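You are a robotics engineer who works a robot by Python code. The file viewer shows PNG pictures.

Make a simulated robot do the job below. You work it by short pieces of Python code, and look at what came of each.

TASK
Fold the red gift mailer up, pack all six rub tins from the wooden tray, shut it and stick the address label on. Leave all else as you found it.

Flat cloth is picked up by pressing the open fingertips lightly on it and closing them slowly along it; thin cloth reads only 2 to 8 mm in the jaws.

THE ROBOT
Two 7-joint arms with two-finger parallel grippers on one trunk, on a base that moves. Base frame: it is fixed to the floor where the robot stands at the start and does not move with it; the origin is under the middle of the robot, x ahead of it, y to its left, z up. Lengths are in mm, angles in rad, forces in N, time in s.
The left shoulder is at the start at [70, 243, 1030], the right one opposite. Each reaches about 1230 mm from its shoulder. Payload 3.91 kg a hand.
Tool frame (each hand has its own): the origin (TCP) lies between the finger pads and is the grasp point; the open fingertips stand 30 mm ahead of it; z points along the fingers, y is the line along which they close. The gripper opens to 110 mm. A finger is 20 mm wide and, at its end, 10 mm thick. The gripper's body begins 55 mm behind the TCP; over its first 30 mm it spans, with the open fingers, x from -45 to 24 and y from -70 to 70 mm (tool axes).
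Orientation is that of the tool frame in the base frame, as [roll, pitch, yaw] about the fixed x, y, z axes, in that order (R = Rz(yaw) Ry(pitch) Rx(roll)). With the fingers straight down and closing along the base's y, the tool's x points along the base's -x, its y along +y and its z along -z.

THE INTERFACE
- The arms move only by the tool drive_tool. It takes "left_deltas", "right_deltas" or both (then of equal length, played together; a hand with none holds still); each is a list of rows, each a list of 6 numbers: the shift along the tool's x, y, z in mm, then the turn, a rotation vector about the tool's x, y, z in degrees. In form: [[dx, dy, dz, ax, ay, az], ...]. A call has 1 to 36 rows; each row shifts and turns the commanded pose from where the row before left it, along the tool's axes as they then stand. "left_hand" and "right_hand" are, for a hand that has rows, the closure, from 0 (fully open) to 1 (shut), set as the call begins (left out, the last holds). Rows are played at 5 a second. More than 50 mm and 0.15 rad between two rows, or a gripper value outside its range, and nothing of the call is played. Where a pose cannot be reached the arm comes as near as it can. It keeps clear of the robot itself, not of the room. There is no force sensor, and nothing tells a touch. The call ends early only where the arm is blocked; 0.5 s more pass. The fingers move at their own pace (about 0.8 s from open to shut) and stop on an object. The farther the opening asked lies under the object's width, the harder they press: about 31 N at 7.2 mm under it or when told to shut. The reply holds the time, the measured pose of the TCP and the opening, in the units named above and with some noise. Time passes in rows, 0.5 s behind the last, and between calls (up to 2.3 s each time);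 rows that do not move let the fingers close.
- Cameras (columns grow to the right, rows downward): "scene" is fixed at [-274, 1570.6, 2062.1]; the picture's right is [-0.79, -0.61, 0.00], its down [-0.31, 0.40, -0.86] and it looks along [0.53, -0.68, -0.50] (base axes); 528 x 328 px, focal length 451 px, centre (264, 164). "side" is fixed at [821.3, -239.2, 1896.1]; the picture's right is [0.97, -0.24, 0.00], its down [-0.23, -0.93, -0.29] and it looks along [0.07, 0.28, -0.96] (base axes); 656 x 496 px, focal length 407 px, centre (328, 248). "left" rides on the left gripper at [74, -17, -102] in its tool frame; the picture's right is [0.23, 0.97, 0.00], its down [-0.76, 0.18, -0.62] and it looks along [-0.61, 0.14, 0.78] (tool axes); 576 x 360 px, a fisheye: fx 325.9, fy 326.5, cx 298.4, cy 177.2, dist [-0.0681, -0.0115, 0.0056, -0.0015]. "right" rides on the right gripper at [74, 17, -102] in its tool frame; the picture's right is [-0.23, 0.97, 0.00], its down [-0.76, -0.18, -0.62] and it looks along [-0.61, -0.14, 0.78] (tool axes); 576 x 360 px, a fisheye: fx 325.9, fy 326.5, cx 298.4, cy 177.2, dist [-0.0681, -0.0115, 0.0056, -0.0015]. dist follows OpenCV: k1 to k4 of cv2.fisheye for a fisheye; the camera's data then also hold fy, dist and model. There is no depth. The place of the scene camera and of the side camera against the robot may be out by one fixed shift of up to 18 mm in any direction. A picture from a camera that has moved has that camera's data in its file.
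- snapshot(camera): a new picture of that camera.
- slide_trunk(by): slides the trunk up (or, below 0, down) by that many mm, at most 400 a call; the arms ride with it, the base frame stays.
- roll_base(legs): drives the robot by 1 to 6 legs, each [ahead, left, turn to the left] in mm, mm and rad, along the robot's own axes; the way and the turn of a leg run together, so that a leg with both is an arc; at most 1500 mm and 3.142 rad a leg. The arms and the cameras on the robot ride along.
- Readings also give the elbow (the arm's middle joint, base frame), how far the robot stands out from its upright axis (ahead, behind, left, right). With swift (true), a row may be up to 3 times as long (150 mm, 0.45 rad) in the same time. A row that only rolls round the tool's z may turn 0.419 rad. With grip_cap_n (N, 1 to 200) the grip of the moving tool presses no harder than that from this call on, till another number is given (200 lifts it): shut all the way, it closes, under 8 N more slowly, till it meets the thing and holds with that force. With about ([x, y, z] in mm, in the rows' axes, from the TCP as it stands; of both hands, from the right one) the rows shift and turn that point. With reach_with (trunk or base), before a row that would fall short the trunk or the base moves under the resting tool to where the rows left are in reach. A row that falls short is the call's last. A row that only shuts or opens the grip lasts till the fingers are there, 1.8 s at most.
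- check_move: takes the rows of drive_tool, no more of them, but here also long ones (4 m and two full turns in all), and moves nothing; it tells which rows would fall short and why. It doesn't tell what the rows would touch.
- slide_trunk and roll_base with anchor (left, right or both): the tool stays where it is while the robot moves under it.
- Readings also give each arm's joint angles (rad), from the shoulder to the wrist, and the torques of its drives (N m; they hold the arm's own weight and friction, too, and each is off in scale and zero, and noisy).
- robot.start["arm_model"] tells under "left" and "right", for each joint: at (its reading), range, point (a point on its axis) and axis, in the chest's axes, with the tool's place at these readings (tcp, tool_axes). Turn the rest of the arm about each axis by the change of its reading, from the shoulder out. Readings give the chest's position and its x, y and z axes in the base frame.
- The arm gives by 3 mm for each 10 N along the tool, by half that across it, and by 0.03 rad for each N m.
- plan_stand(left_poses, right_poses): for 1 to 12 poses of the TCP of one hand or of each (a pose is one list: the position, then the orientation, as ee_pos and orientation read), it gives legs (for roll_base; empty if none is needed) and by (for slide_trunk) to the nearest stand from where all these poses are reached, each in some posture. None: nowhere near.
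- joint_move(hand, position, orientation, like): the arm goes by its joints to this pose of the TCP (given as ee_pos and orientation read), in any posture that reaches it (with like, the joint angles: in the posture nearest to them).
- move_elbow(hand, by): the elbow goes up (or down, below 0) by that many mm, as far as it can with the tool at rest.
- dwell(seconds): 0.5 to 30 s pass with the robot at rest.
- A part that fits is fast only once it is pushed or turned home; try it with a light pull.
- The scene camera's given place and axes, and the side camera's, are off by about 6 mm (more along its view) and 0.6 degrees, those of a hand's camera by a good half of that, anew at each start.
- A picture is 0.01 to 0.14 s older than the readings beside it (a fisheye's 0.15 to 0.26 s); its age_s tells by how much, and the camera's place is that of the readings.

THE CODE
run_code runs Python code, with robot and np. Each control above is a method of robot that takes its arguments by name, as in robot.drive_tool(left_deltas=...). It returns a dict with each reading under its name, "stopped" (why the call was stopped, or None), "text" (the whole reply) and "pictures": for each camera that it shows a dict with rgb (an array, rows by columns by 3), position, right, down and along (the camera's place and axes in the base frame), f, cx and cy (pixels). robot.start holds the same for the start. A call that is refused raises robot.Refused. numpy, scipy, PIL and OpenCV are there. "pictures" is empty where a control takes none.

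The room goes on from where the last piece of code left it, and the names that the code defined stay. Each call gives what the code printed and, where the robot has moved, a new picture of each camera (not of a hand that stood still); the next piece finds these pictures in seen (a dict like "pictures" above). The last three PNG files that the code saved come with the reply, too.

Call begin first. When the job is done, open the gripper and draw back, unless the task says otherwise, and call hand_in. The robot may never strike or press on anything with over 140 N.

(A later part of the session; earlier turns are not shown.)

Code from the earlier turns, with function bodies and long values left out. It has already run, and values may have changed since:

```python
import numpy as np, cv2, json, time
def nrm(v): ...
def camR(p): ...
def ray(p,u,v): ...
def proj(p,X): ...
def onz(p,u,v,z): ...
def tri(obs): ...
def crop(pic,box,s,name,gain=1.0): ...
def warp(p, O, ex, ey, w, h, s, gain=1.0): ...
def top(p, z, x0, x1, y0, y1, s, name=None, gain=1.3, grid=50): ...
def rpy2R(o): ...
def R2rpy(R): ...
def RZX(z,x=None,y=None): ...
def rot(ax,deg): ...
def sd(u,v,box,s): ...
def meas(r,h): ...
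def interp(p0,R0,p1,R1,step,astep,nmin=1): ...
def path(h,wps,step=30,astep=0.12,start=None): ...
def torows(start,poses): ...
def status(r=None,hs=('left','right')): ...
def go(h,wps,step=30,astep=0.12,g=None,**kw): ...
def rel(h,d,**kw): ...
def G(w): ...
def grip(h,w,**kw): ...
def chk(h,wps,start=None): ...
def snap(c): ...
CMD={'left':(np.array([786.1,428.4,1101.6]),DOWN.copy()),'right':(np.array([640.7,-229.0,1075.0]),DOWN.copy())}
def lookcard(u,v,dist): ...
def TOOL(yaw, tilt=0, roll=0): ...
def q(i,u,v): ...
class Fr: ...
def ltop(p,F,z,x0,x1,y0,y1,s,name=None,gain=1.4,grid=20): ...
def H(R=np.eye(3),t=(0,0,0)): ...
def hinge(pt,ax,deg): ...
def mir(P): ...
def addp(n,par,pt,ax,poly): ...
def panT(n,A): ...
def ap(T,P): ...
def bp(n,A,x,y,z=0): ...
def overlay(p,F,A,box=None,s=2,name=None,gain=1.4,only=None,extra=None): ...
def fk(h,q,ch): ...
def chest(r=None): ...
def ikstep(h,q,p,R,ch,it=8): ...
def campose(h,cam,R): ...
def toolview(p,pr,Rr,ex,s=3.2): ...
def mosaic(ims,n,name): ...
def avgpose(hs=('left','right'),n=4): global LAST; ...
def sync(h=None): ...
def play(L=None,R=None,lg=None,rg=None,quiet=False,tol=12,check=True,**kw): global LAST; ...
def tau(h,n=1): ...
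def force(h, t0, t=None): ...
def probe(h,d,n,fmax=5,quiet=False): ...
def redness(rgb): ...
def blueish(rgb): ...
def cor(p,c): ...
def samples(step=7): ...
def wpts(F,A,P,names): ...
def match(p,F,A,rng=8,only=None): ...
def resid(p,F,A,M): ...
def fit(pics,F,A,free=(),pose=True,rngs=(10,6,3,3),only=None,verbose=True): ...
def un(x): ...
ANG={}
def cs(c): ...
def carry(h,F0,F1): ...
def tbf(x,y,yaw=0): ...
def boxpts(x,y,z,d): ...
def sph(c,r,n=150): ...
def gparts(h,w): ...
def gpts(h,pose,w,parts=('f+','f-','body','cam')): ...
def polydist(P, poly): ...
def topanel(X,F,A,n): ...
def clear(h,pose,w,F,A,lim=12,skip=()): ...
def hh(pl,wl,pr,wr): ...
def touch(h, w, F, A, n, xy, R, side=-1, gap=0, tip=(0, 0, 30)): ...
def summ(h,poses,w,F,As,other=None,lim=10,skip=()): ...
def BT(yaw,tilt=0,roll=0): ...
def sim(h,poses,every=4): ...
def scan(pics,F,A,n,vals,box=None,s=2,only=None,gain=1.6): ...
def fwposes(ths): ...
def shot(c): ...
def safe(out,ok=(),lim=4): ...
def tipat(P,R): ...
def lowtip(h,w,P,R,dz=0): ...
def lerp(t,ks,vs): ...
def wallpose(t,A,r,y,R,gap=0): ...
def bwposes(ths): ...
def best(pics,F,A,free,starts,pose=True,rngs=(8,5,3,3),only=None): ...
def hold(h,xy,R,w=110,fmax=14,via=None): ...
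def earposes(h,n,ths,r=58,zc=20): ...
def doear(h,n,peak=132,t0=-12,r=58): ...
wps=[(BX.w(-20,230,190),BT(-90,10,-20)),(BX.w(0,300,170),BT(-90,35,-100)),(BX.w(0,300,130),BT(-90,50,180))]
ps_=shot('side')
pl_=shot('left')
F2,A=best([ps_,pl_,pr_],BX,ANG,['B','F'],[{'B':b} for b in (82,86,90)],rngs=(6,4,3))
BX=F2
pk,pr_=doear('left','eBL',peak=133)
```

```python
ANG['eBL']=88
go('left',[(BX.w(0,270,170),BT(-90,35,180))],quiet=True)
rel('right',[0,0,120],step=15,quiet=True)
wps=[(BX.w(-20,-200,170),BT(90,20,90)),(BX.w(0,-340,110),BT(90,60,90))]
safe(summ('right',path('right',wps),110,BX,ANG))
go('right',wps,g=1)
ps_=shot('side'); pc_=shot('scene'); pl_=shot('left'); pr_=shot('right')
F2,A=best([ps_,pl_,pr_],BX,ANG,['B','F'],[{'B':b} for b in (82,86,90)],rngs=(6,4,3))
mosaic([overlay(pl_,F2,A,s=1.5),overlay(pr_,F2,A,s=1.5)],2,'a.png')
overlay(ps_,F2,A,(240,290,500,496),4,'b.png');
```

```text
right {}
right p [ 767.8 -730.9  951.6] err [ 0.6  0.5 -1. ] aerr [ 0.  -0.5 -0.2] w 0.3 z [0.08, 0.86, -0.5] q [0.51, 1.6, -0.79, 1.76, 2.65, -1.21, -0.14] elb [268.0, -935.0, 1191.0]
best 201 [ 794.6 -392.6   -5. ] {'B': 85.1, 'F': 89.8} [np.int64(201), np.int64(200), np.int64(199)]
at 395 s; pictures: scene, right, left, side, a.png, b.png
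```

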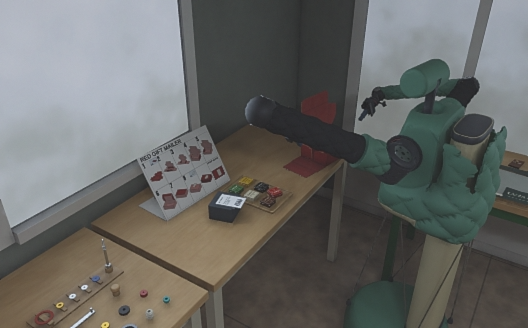

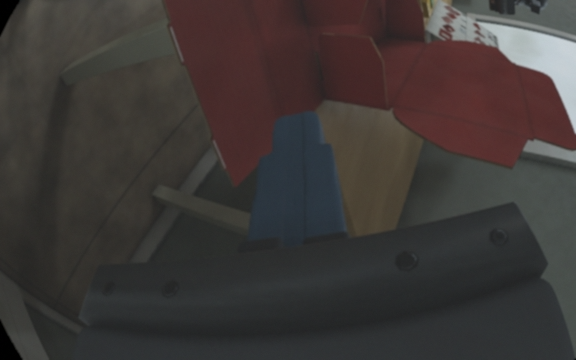

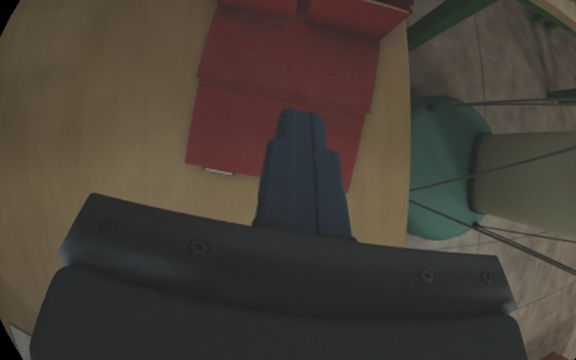

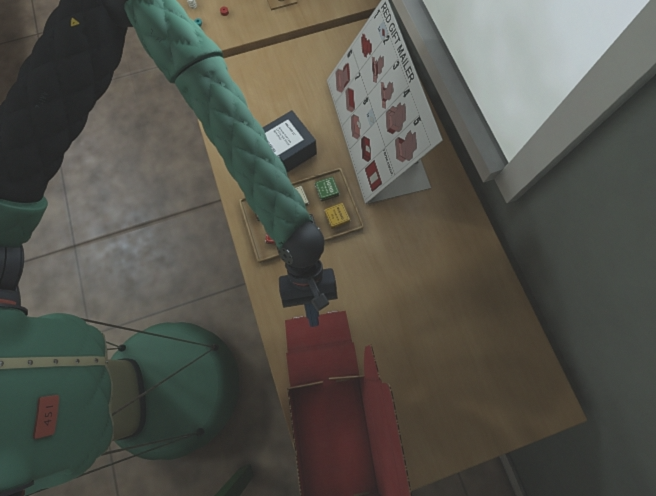

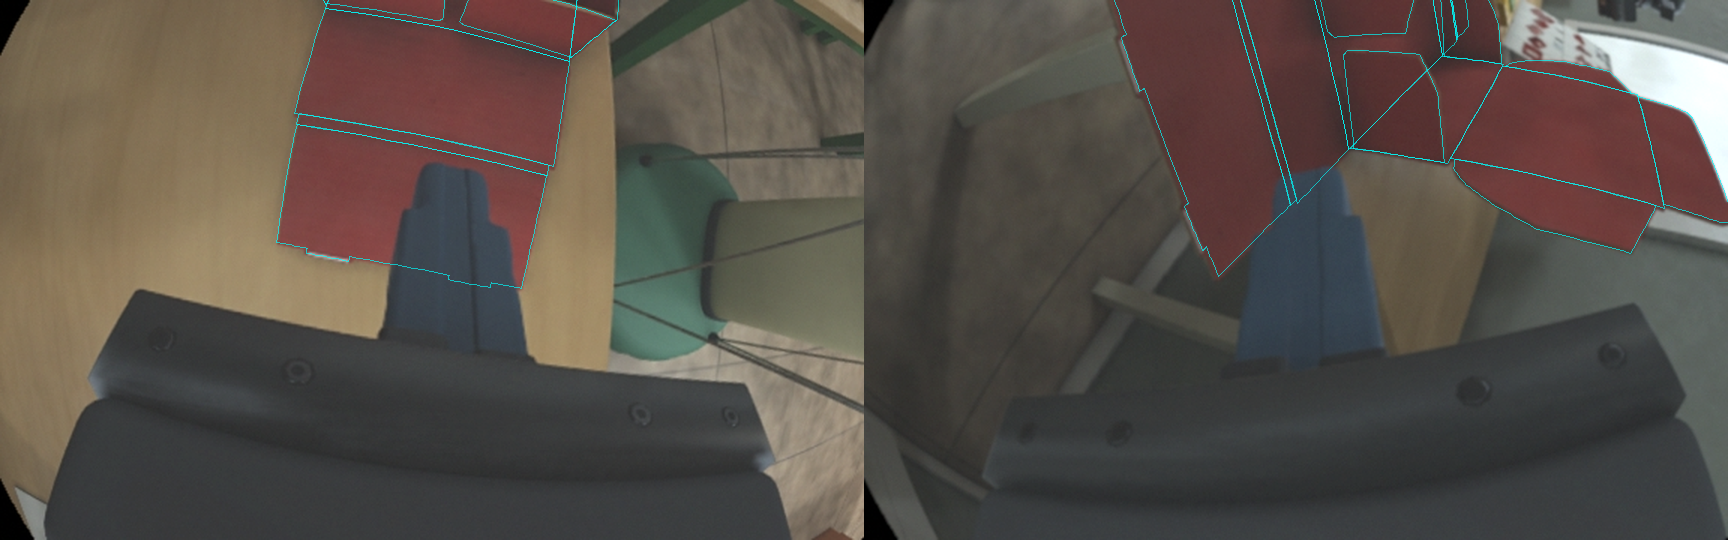

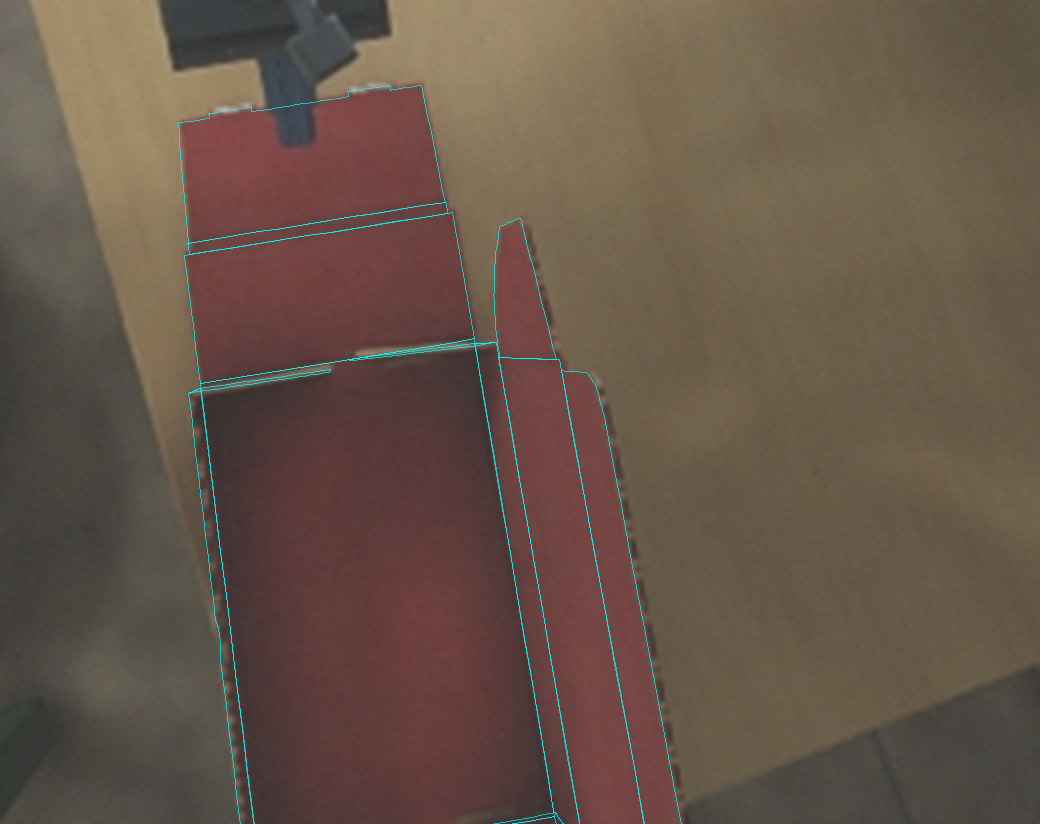

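```python
BX=F2; ANG.update(B=85,F=89.8,eBL=87)
hold('left',(0,55),BT(-90,20),w=90,fmax=18,via=[(BX.w(-10,240,190),BT(-90,25,-90)),(BX.w(-10,160,190),BT(-90,20,0))])
def sideA(s,S,phi): return dict(ANG,**{'S'+s:S,'t'+s:phi/2,'I'+s:phi/2})
def liftposes(h,s,ths,tilt0=80):
    sy=1 if s=='L' else -1
    As=[sideA(s,t,lerp(t,[0,30,70],[0,8,4])) for t in ths]; out=[]
    for t,A in zip(ths,As):
        r=lerp(t,[0,45,72],[105,100,58])
        out.append(touch(h,0,BX,A,('I' if r>80 else 'S')+s,(0,sy*(130+r)),BT(-sy*90,lerp(t,[0,40,90],[tilt0,tilt0,68]),-sy*90)))
    return out,As
poses,As=liftposes('right','R',np.arange(0,93,4.))
summ('right',poses,0,BX,As,(CMD['left'],90))
pre=(poses[0][0]+BX.d(0,-75,-8),poses[0][1])
wps=[(pre[0]+[0,0,50],BT(90,68,90)),pre,(poses[0][0]+[0,0,-6],poses[0][1])]
summ('right',path('right',wps,10),0,BX,ANG); chk('right',wps+poses[4::6]); sim('right',path('right',wps)+poses,4);
```

```text
left {'hands': (351.3, 42), 'f+:base': (5.0, 42), 'f+:table': (8.0, 42), 'f-:base': (5.0, 42), 'f-:table': (8.0, 42)}
hold [ 800.3 -327.6  867.2] [ 0.4  3.  18.1]
right {'f+:IR': (0.0, 0), 'hands': (175.1, 23), 'f-:IR': (3.7, 15), 'f+:tR': (0.0, 15), 'f-:tR': (0.0, 15), 'f+:SR': (0.0, 16), 'f-:SR': (0.0, 15), 'f+:eFR': (1.6, 23), 'f+:eBR': (2.4, 23), 'f-:eFR': (2.5, 23), 'f-:eBR': (5.3, 23)}
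right {'f+:IR': (6.0, 21)}
right every row is in reach
0 [0.49, 1.56, -0.81, 1.71, 2.67, -1.22, -0.18] 0 0 elb [ 278. -939. 1165.] wr [ 753. -899. 1010.]
4 [0.16, 1.35, -0.57, 1.53, 2.82, -1.34, -0.38] 0 0 elb [ 292. -922. 1052.] wr [ 749. -917.  847.]
8 [0.17, 1.33, -0.58, 1.66, 2.79, -1.21, -0.32] 0 0 elb [ 296. -918. 1041.] wr [ 755. -843.  855.]
12 [0.18, 1.38, -0.56, 1.71, 2.82, -1.19, -0.29] 0 0 elb [ 292. -926. 1069.] wr [ 755. -841.  899.]
16 [0.19, 1.41, -0.54, 1.76, 2.84, -1.16, -0.25] 0 0 elb [ 291. -929. 1084.] wr [ 756. -829.  928.]
20 [0.22, 1.42, -0.54, 1.81, 2.8, -1.12, -0.19] 0 0 elb [ 293. -930. 1092.] wr [ 758. -807.  954.]
24 [0.27, 1.39, -0.57, 1.87, 2.68, -1.05, -0.09] 0 0 elb [ 301. -927. 1080.] wr [ 762. -770.  963.]
28 [0.31, 1.38, -0.59, 1.9, 2.58, -1.01, -0.01] 0 0 elb [ 307. -925. 1075.] wr [ 764. -746.  972.]
31 [0.35, 1.37, -0.61, 1.93, 2.51, -0.99, 0.06] 0 0 elb [ 312. -924. 1072.] wr [ 765. -730.  983.]
at 408 s; pictures: scene, left, side
```

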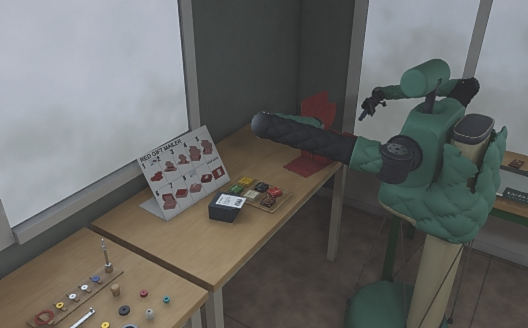

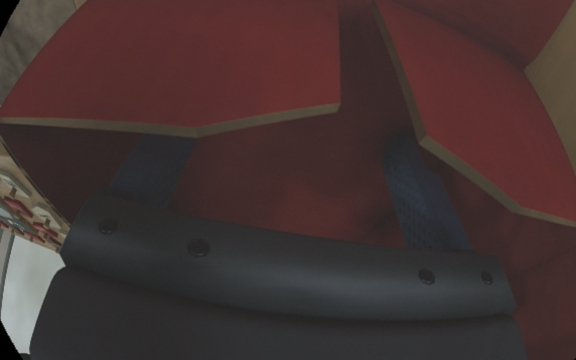

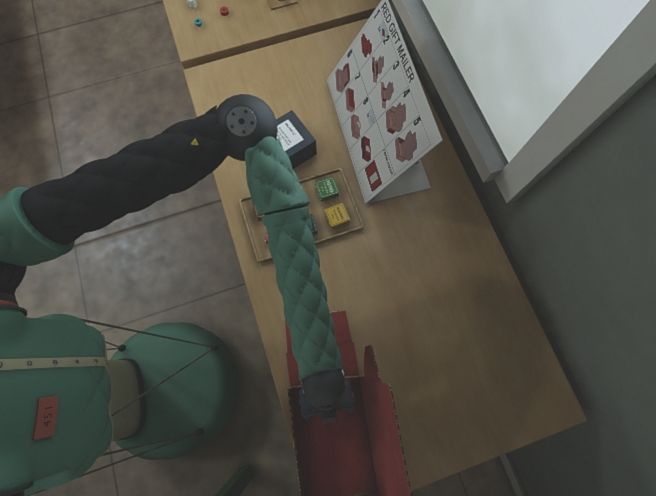

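```python
go('right',wps[:1],quiet=True); go('right',wps[1:],step=15)
go('right',poses[:12],step=8,quiet=True)
p1=shot('right')
go('right',poses[12:23],step=8)
p2=shot('right')
mosaic([overlay(p1,BX,As[11],s=1.5,gain=2),overlay(p2,BX,As[22],s=1.5,gain=2)],2,'a.png')
```

```text
right p [ 771.3 -654.9  815.7] err [-0.2  1.2 -0.3] aerr [ 0.  -0.   0.2] w 0.3 z [0.08, 0.98, -0.17] q [-0.02, 1.22, -0.27, 1.67, 2.64, -1.26, -0.21] elb [275.0, -900.0, 988.0]
right p [ 781.7 -559.3  911.1] err [ 1.7 -0.4 -0.2] aerr [0.3 0.  0.1] w 0.3 z [0.08, 0.93, -0.36] q [0.06, 1.22, -0.19, 1.94, 2.34, -1.12, 0.21] elb [289.0, -898.0, 993.0]
at 420 s; pictures: scene, right, side, a.png
```

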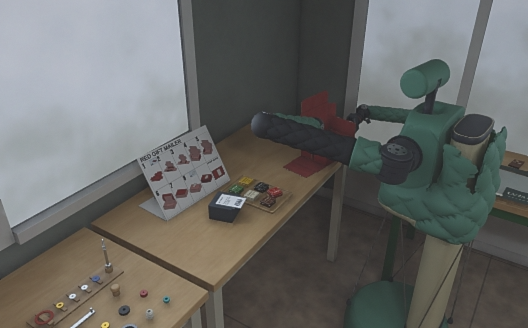

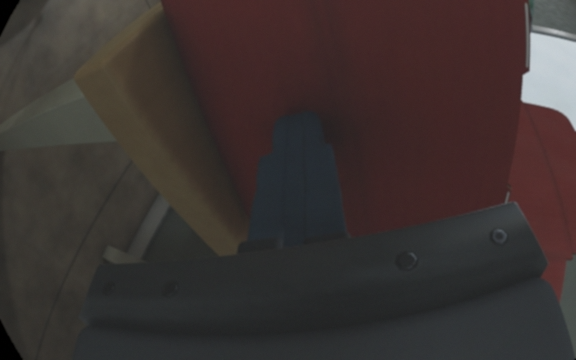

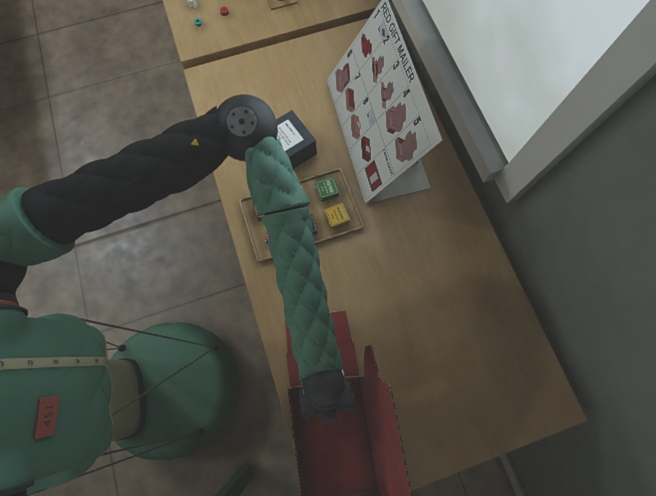

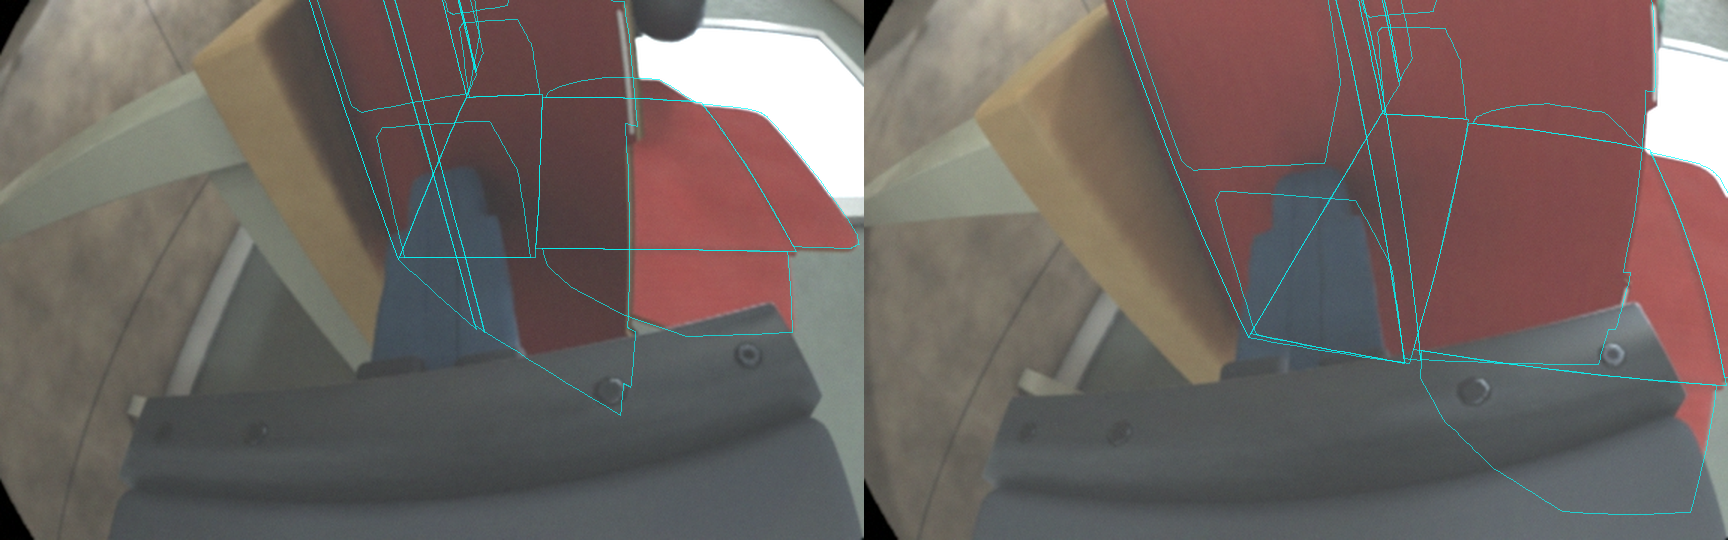

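```python
def rollpose(s,phi,S=90,r=None,hz=None):
    sy=1 if s=='L' else -1
    A=sideA(s,S,phi); r=r or lerp(phi,[0,180],[46,48]); hz=hz or lerp(phi,[0,90,180],[42,34,28])
    Pl=bp('S'+s,A,0,sy*(130+hz),-1.5)-[0,0,1.5]; Pu=bp('I'+s,A,0,sy*(213+r),-1.5)-[0,0,1.5]
    u=Pu-Pl; w=np.linalg.norm(u); u/=w
    tilt=np.degrees(np.arctan2(u[2],-sy*u[1]))
    R=BT(-sy*90,tilt,-sy*90)
    return (BX.w((Pl+Pu)/2)-R[:,2]*30,R),w,tilt,A
for phi in range(20,181,20):
    ps,w,tilt,A=rollpose('R',phi); print(phi,round(w),round(tilt),BX.l(ps[0]),clear('right',ps,w,BX,A),hh(CMD['left'],90,ps,w))
def rollstep(h,s,phi,dw=0,**kw):
    ps,w,tilt,A=rollpose(s,phi)
    X=path(h,[ps],step=4,astep=0.03)
    return play(**{('L' if h=='left' else 'R'):X,('lg' if h=='left' else 'rg'):G(w+dw)},quiet=True,**kw)
```

```text
20 88 79 [  -0.  -152.4   87.8] {'f+:IR': 0.0, 'f-:eFR': 0.0, 'f-:eBR': 2.3, 'f-:SR': 0.0} 160.0
40 87 68 [   0.  -143.    88.5] {'f+:IR': 0.0, 'f-:eFR': 0.0, 'f-:eBR': 2.3, 'f-:SR': 0.0} 141.6
60 83 57 [  -0.  -134.5   86.3] {'f+:IR': 0.0, 'f-:eFR': 0.0, 'f-:eBR': 2.3, 'f-:SR': 0.0} 125.6
80 76 47 [   0.  -127.6   81.8] {'f+:IR': 0.0, 'f-:eFR': 0.0, 'f-:eBR': 2.3, 'f-:SR': 0.0} 115.3
100 67 37 [   0.  -122.8   76. ] {'f+:IR': 0.0, 'f-:eFR': 0.0, 'f-:eBR': 2.3, 'f-:SR': 0.0} 113.5
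120 55 27 [   0.  -120.5   69.8] {'f+:IR': 0.0, 'f-:eFR': 0.0, 'f-:eBR': 2.3, 'f-:SR': 0.0} 120.5
140 42 17 [   0.  -120.4   64. ] {'f+:IR': 0.0, 'f-:eFR': 0.0, 'f-:eBR': 2.3, 'f-:SR': 0.0} 131.6
160 26 8 [   0.  -122.4   59.3] {'f+:tR': 11.5, 'f+:IR': 0.0, 'f-:eFR': 0.0, 'f-:eBR': 2.3, 'f-:SR': 0.0, 'f-:tR': 7.8} 120.0
180 10 0 [  -0.  -126.5   56.5] {'f+:eFR': 7.3, 'f+:eBR': 4.6, 'f+:SR': 8.5, 'f+:tR': 1.5, 'f+:IR': 0.0, 'f-:eFR': 0.0, 'f-:eBR': 2.3, 'f-:SR': 0.0, 'f-:tR': 1.5, 'f-:IR': 8.5} 114.5
at 420 s; pictures: none, as the robot has not moved
```

```python
ps,w,tilt,A=rollpose('R',20)
go('right',[(ps[0]+BX.d(0,-28,-10),ps[1])],step=8,quiet=True)
grip('right',w,quiet=True)
for phi in range(20,81,10): rollstep('right','R',phi)
status()
A=rollpose('R',80)[3]
mosaic([overlay(shot('right'),BX,A,s=1.5,gain=2),overlay(shot('left'),BX,A,s=1.5,gain=2)],2,'a.png')
overlay(shot('scene'),BX,A,(280,90,390,190),8,'b.png');
```

```text
left p [ 801.3 -324.8  874.6] err [1.  2.8 7.4] aerr [-0.1 -0.   0.2] w 90.1 z [-0.03, -0.34, -0.94] q [1.7, 0.28, -1.96, 1.89, 1.61, -0.85, -0.09] elb [764.0, 210.0, 1242.0]
right p [ 784.1 -519.8  924.9] err [ 0.6 -0.1  0.5] aerr [-0.1  0.1 -0.1] w 77.2 z [0.06, 0.73, -0.68] q [0.34, 1.26, -0.41, 2.06, 1.95, -1.16, 0.56] elb [332.0, -907.0, 1028.0]
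at 432 s; pictures: scene, right, side, a.png, b.png
```

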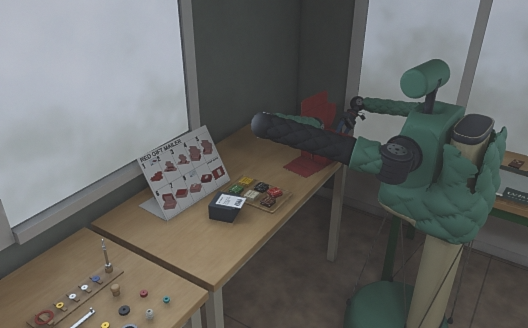

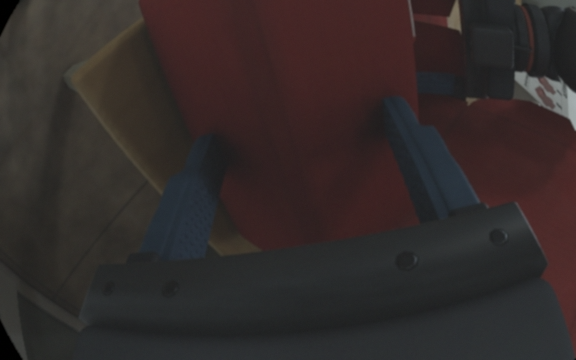

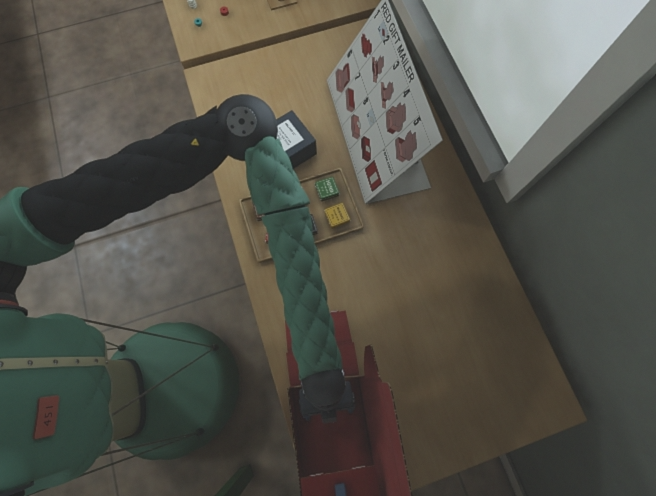

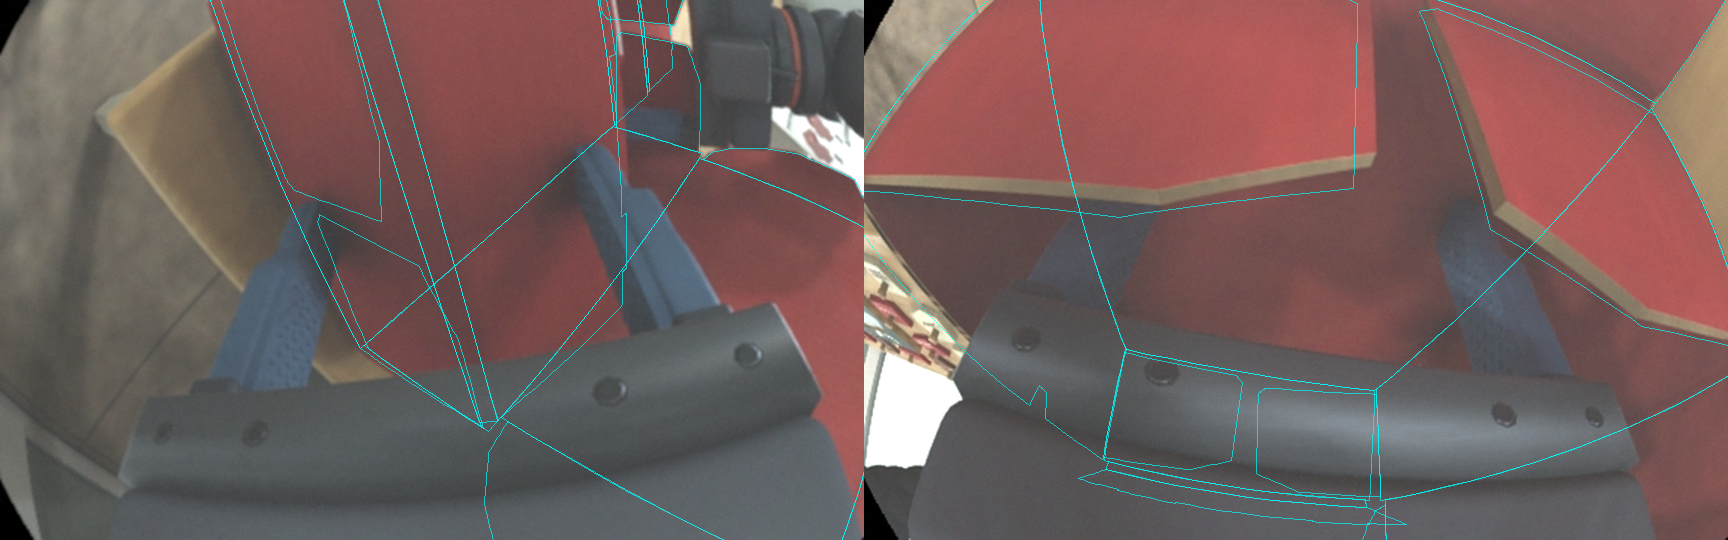

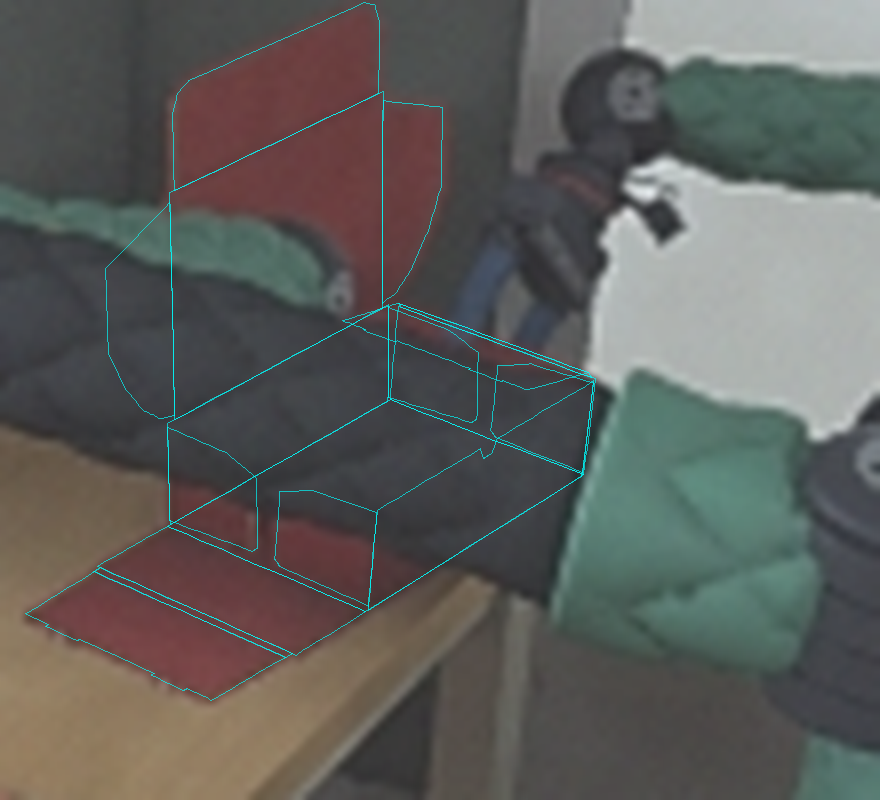

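```python
for phi in range(88,151,9):
    r=rollstep('right','R',phi); print(phi,round(rollpose('R',phi)[1],1),r['right_width'],meas(r,'right')[0]-CMD['right'][0])
A=rollpose('R',phi)[3]
mosaic([overlay(shot('right'),BX,A,s=1.5,gain=2),overlay(shot('right'),BX,A,s=1.5,gain=2,only=[])],2,'a.png')
overlay(shot('side'),BX,A,(270,380,430,496),6,'b.png');
```

```text
88 73.0 73.5 [ 1.7 -0.7  0.9]
97 68.7 68.1 [ 0.9 -1.3 -1.8]
106 63.8 63.7 [ 1.5 -0.4 -0.2]
115 58.5 59.0 [0.6 1.5 1.1]
124 52.7 50.3 [-0.3  0.2  0.2]
133 46.6 45.3 [1.9 0.4 1. ]
142 40.2 40.7 [0.8 1.4 0.9]
at 442 s; pictures: scene, right, side, a.png, b.png
```

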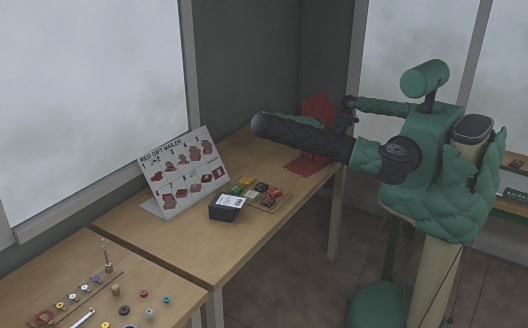

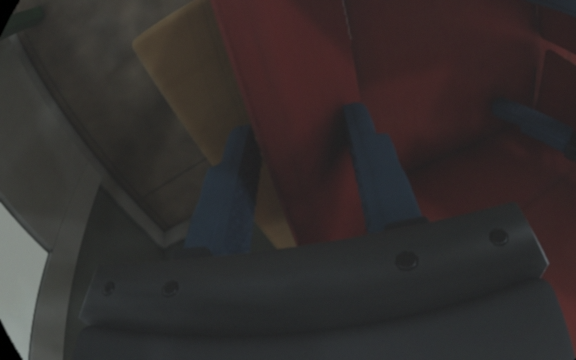

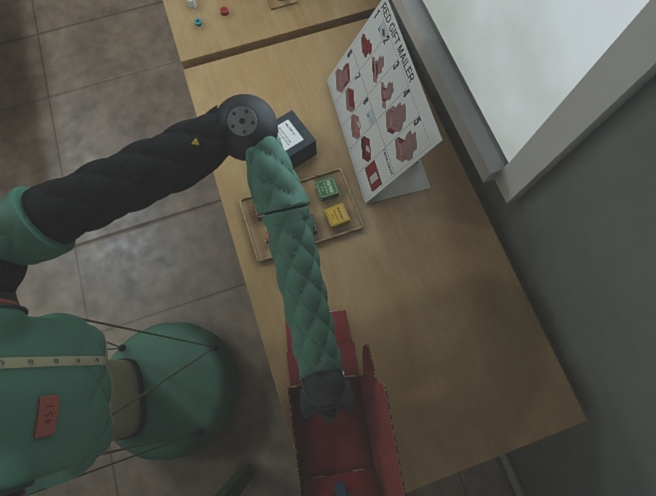

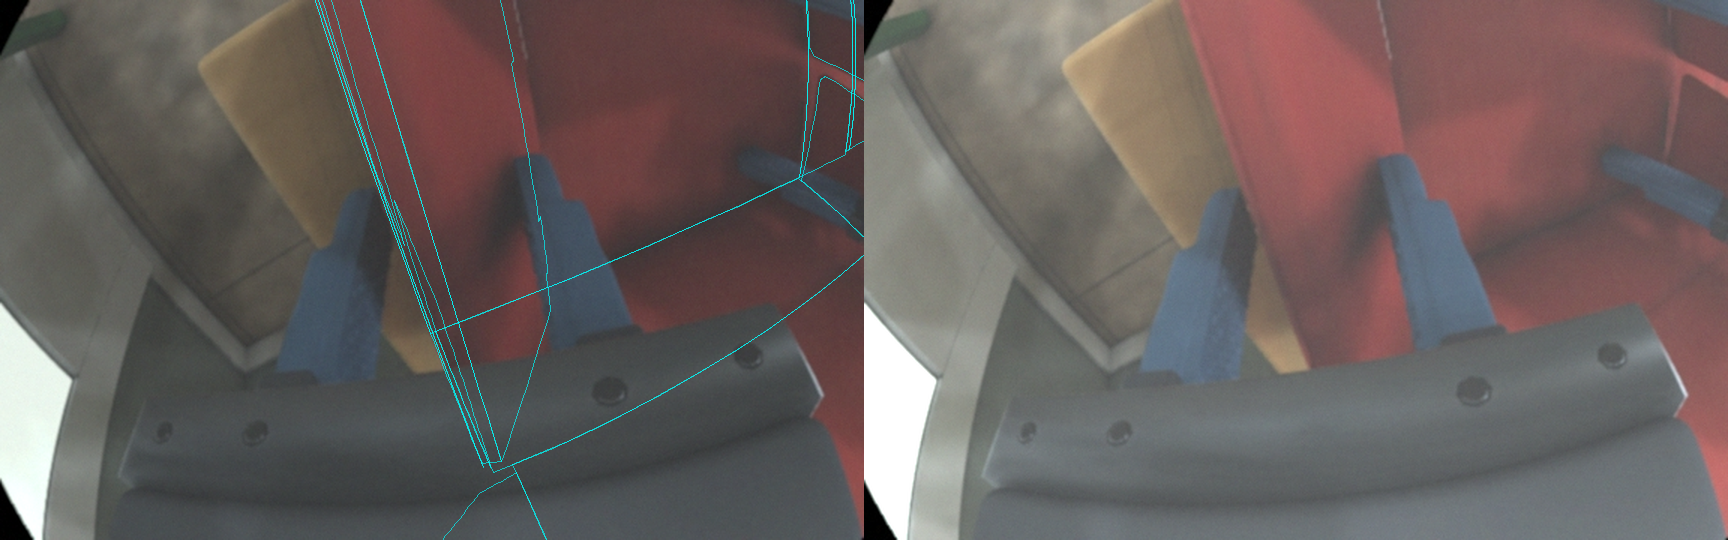

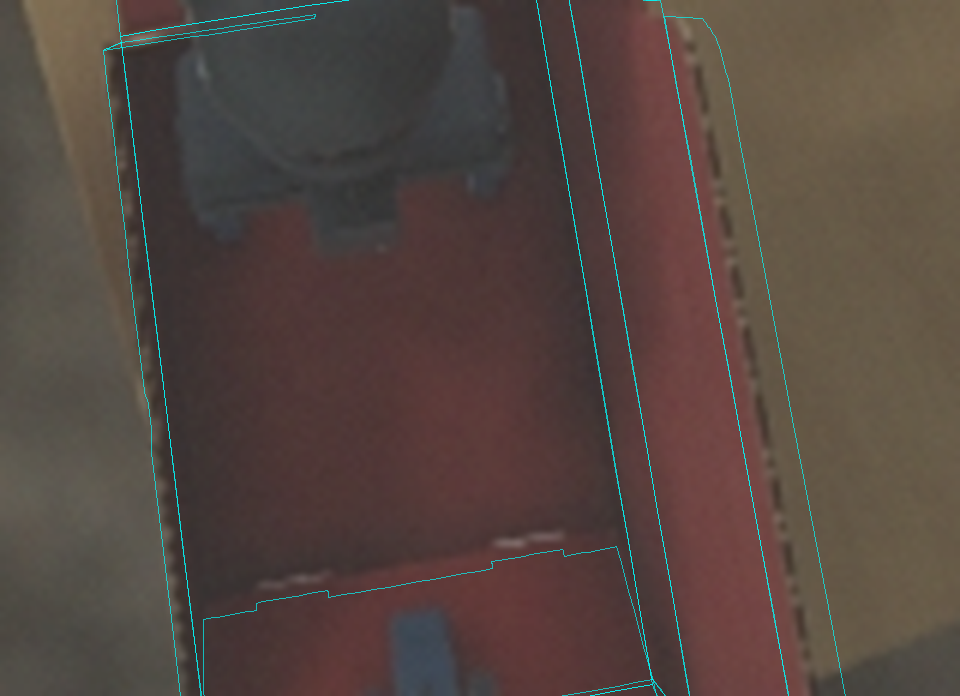

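```python
for phi in (150,158,165,172,180):
    r=rollstep('right','R',phi,grip_cap_n=25); print(phi,round(rollpose('R',phi)[1],1),r['right_width'],meas(r,'right')[0]-CMD['right'][0])
r=grip('right',5); 
A=rollpose('R',phi)[3]
mosaic([overlay(shot('right'),BX,A,s=1.5,gain=2),overlay(shot('right'),BX,A,s=1.5,gain=2,only=[])],2,'a.png')
```

```text
150 34.2 37.6 [0.2 0.7 1. ]
158 28.0 27.5 [-0.7  0.3 -0.5]
165 22.4 24.0 [-0.3  1.2  1.1]
172 16.7 22.1 [-0.5  3.2  2.6]
180 10.0 22.0 [-0.2  5.6  3.8]
right p [ 783.3 -513.   902.9] err [-0.2  5.6  3.8] aerr [ 1.7 -0.1 -0. ] w 22.0 z [0.0, 0.03, -1.0] q [0.7, 1.11, -0.73, 2.16, 1.31, -1.75, 0.95] elb [428.0, -867.0, 1003.0]
at 449 s; pictures: scene, right, side, a.png
```

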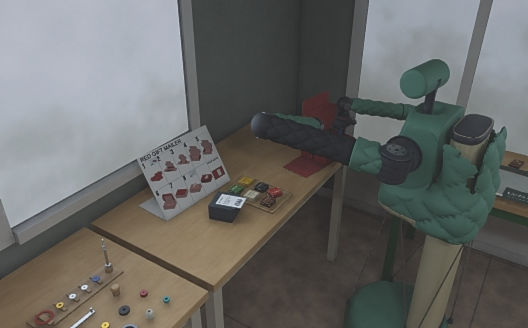

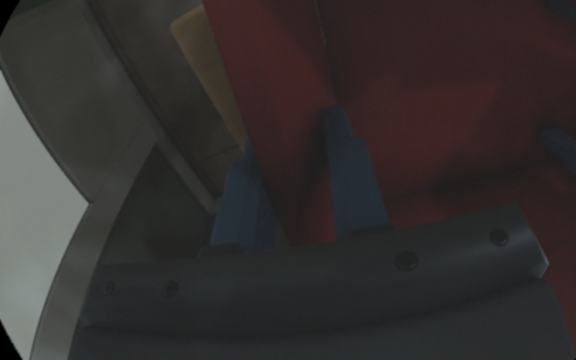

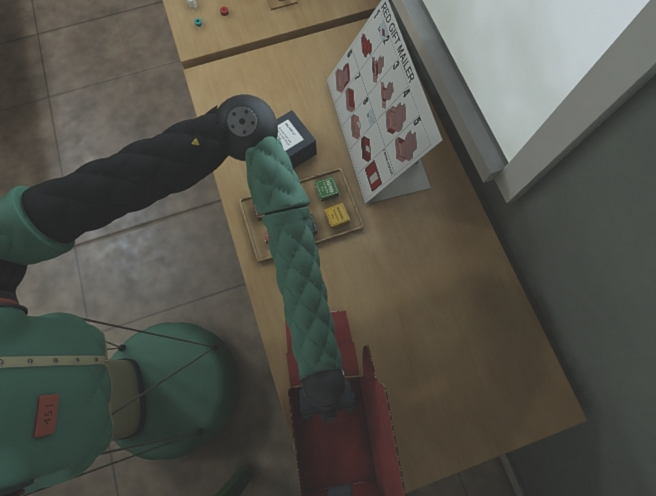

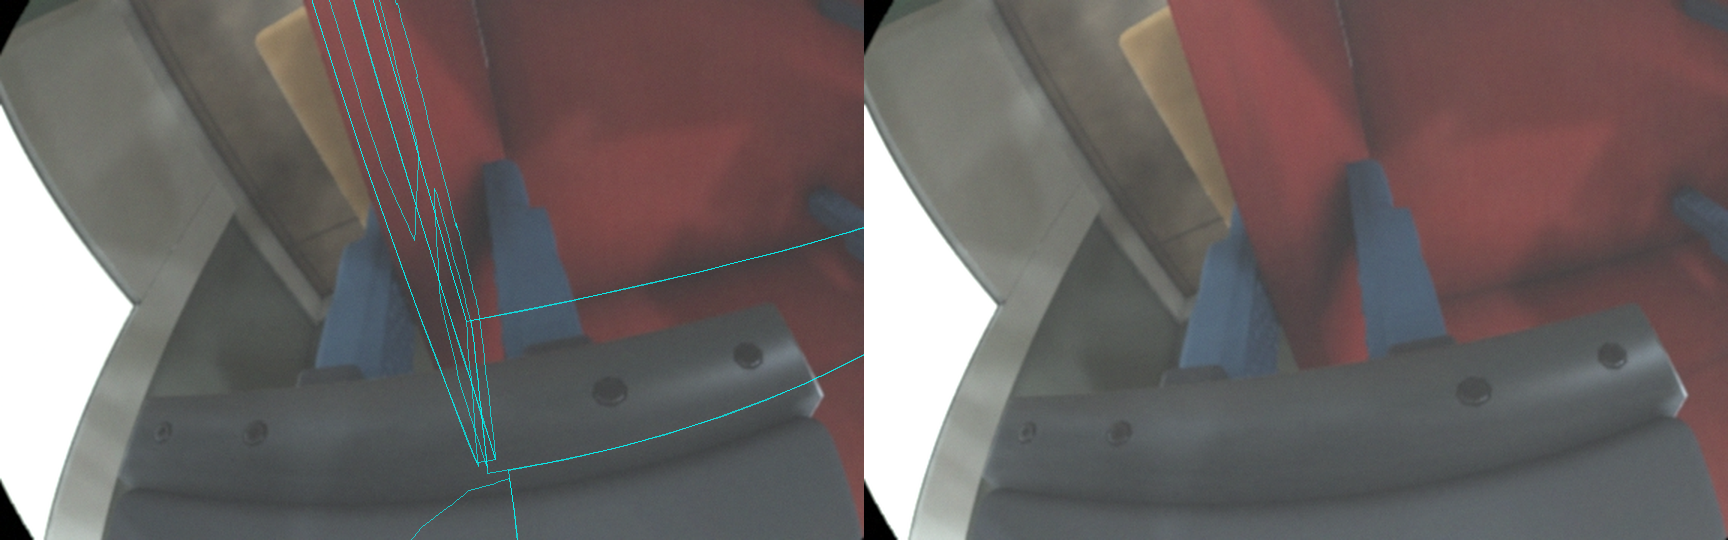

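```python
def sq(h,s,w,ztip,x=0,dy=0,tilt=0):
    sy=1 if s=='L' else -1
    R=BT(-sy*90,tilt,-sy*90)
    return BX.w(x,sy*(131.5-w/2+dy),ztip)-R[:,2]*30,R
go('right',[sq('right','R',34,27)],step=4,g=G(34),grip_cap_n=200)
go('right',[sq('right','R',34,7)],step=4)
p1=shot('right')
for w,wc,z in ((27,24,6),(21,14,6),(16,0,6.5),(11,0,7)):
    r=go('right',[sq('right','R',w,z)],step=2,g=G(wc),quiet=True); print(w,r['right_width'],meas(r,'right')[0]-CMD['right'][0])
status()
mosaic([overlay(p1,BX,A,s=1.5,gain=2),overlay(shot('right'),BX,A,s=1.5,gain=2)],2,'a.png')
```

```text
right p [ 784.2 -506.9  898.4] err [-0.4 -0.2 -1.2] aerr [ 0.3  0.1 -0.1] w 34.3 z [-0.0, 0.01, -1.0] q [0.71, 1.09, -0.74, 2.16, 1.28, -1.78, 0.97] elb [441.0, -862.0, 998.0]
right p [ 784.4 -506.9  881. ] err [-0.2 -0.2  1.4] aerr [-0.2  0.2 -0.1] w 35.1 z [-0.0, -0.0, -1.0] q [0.69, 1.09, -0.76, 2.16, 1.25, -1.77, 0.97] elb [438.0, -860.0, 995.0]
27 27.9 [0.6 1.2 3.2]
21 22.9 [-0.1  2.4  3.7]
16 19.2 [-1.3  2.2  2.3]
11 17.0 [-0.3  3.5  2.8]
left p [ 801.1 -325.7  874.9] err [0.8 1.9 7.7] aerr [-0.1  0.   0.1] w 90.1 z [-0.03, -0.34, -0.94] q [1.7, 0.28, -1.96, 1.89, 1.6, -0.85, -0.09] elb [765.0, 206.0, 1239.0]
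right p [ 783.3 -514.6  882.4] err [-0.3  3.5  2.8] aerr [ 1.1 -0.1  0. ] w 17.0 z [0.0, 0.02, -1.0] q [0.68, 1.11, -0.74, 2.15, 1.27, -1.74, 0.95] elb [428.0, -867.0, 997.0]
at 456 s; pictures: scene, right, side, a.png
```

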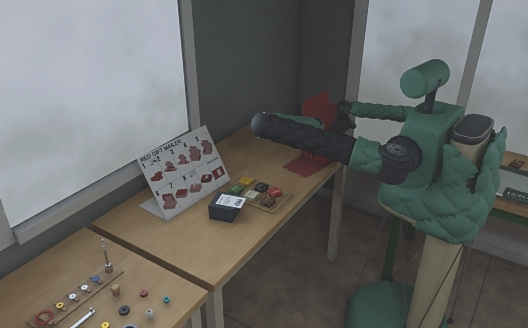

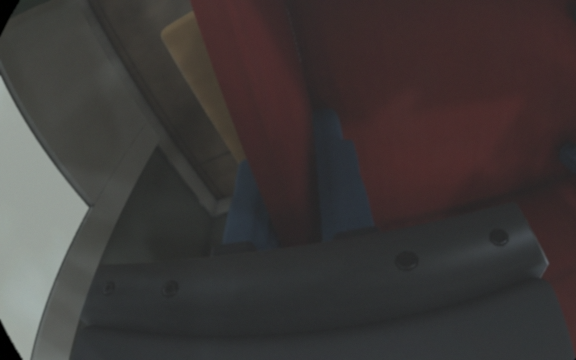

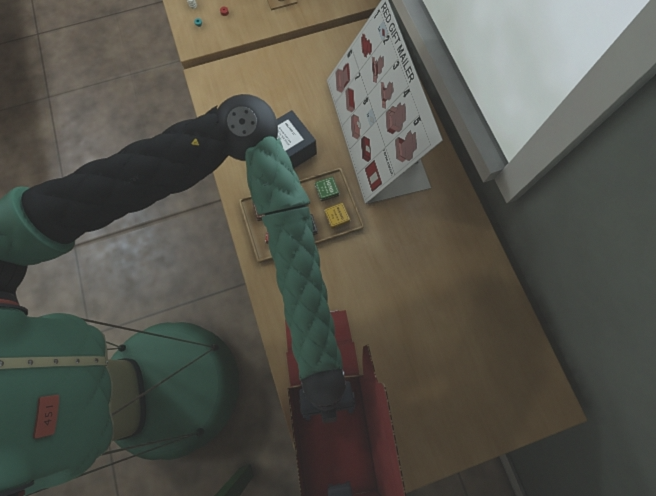

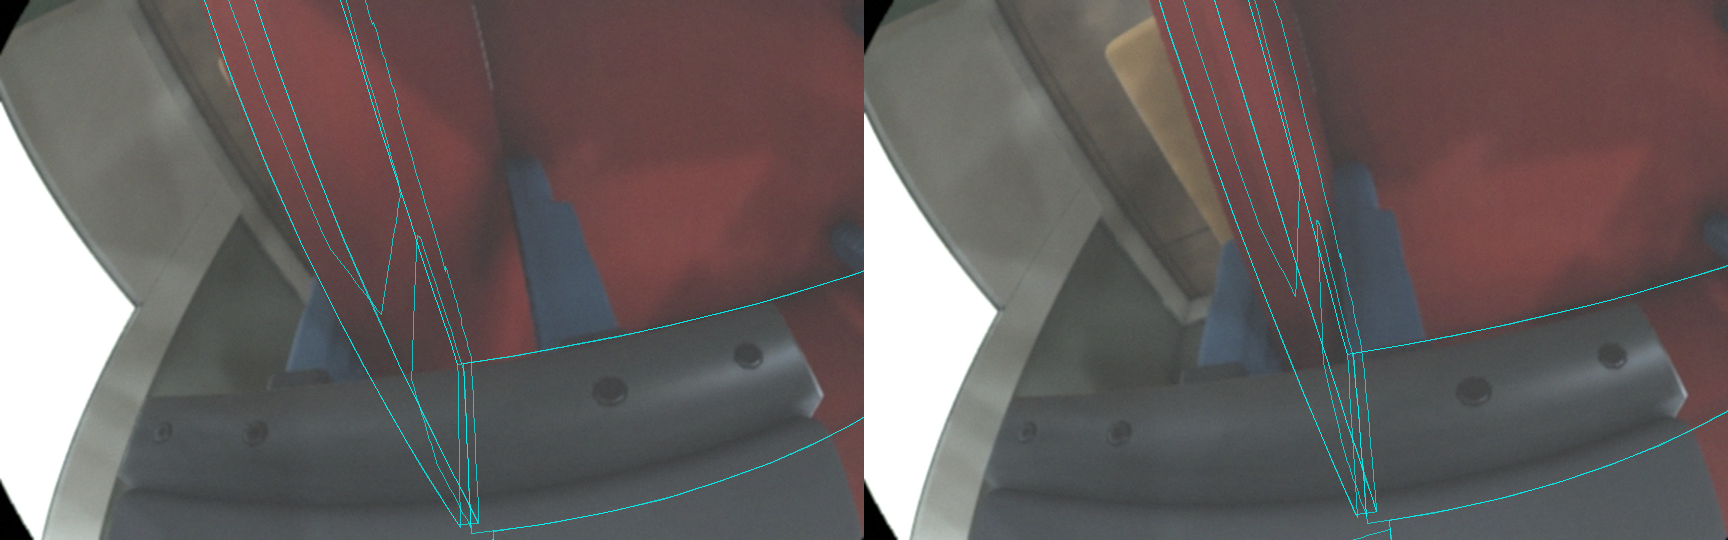

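```python
for i in range(5):
    r=rel('right',[0,0,1.5],g=1,quiet=True); print(r['right_width'],meas(r,'right')[0]-CMD['right'][0])
    if r['right_width']<11: break
r=robot.dwell(seconds=2); print(r['right_width'])
mosaic([overlay(shot('right'),BX,A,s=1.5,gain=2.5,only=[]),overlay(shot('side'),BX,A,(270,388,442,496),5,gain=2).resize((864,540))],2,'a.png')
```

```text
8.9 [-0.1 -0.3 -0.7]
8.9
at 459 s; pictures: scene, side, a.png
```

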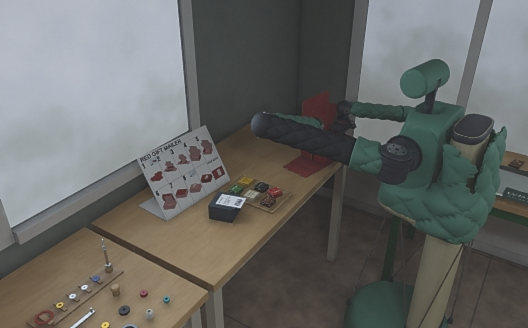

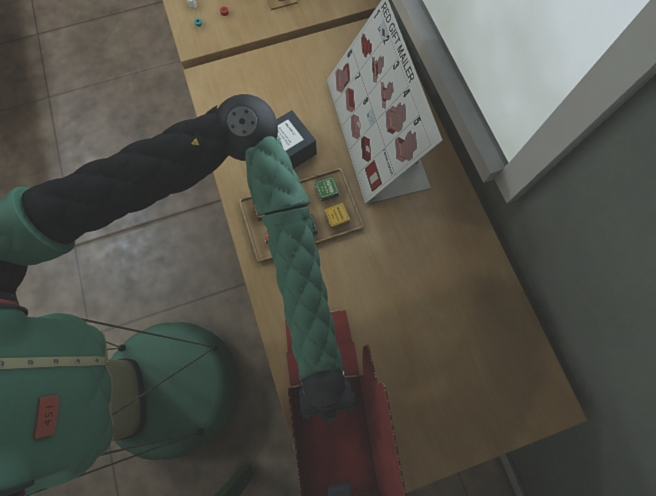

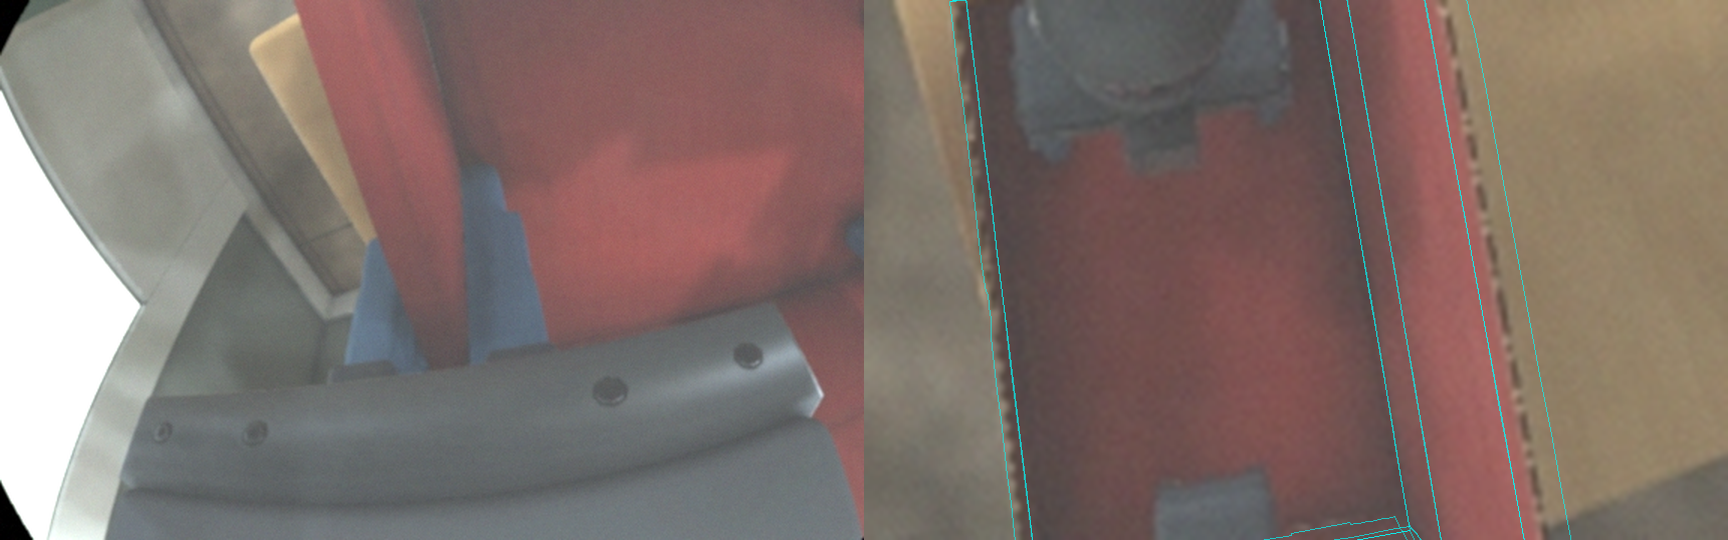

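```python
ANG.update(SR=90,tR=90,IR=90,eFR=90,eBR=90,B=88)
grip('right',20,quiet=True); grip('right',50,quiet=True)
p1=shot('right')
rel('right',[0,0,100],step=12)
p2=shot('right')
mosaic([overlay(p1,BX,ANG,s=1.5,gain=2.3,only=[]),overlay(p2,BX,ANG,s=1.5,gain=2.3)],2,'a.png')
```

```text
right p [ 783.3 -517.1  980.3] err [-0.3  1.  -0.8] aerr [ 0.2  0.4 -0. ] w 49.6 z [-0.01, 0.0, -1.0] q [0.9, 1.14, -0.8, 2.18, 1.43, -1.83, 1.0] elb [453.0, -876.0, 1051.0]
at 464 s; pictures: scene, right, side, a.png
```

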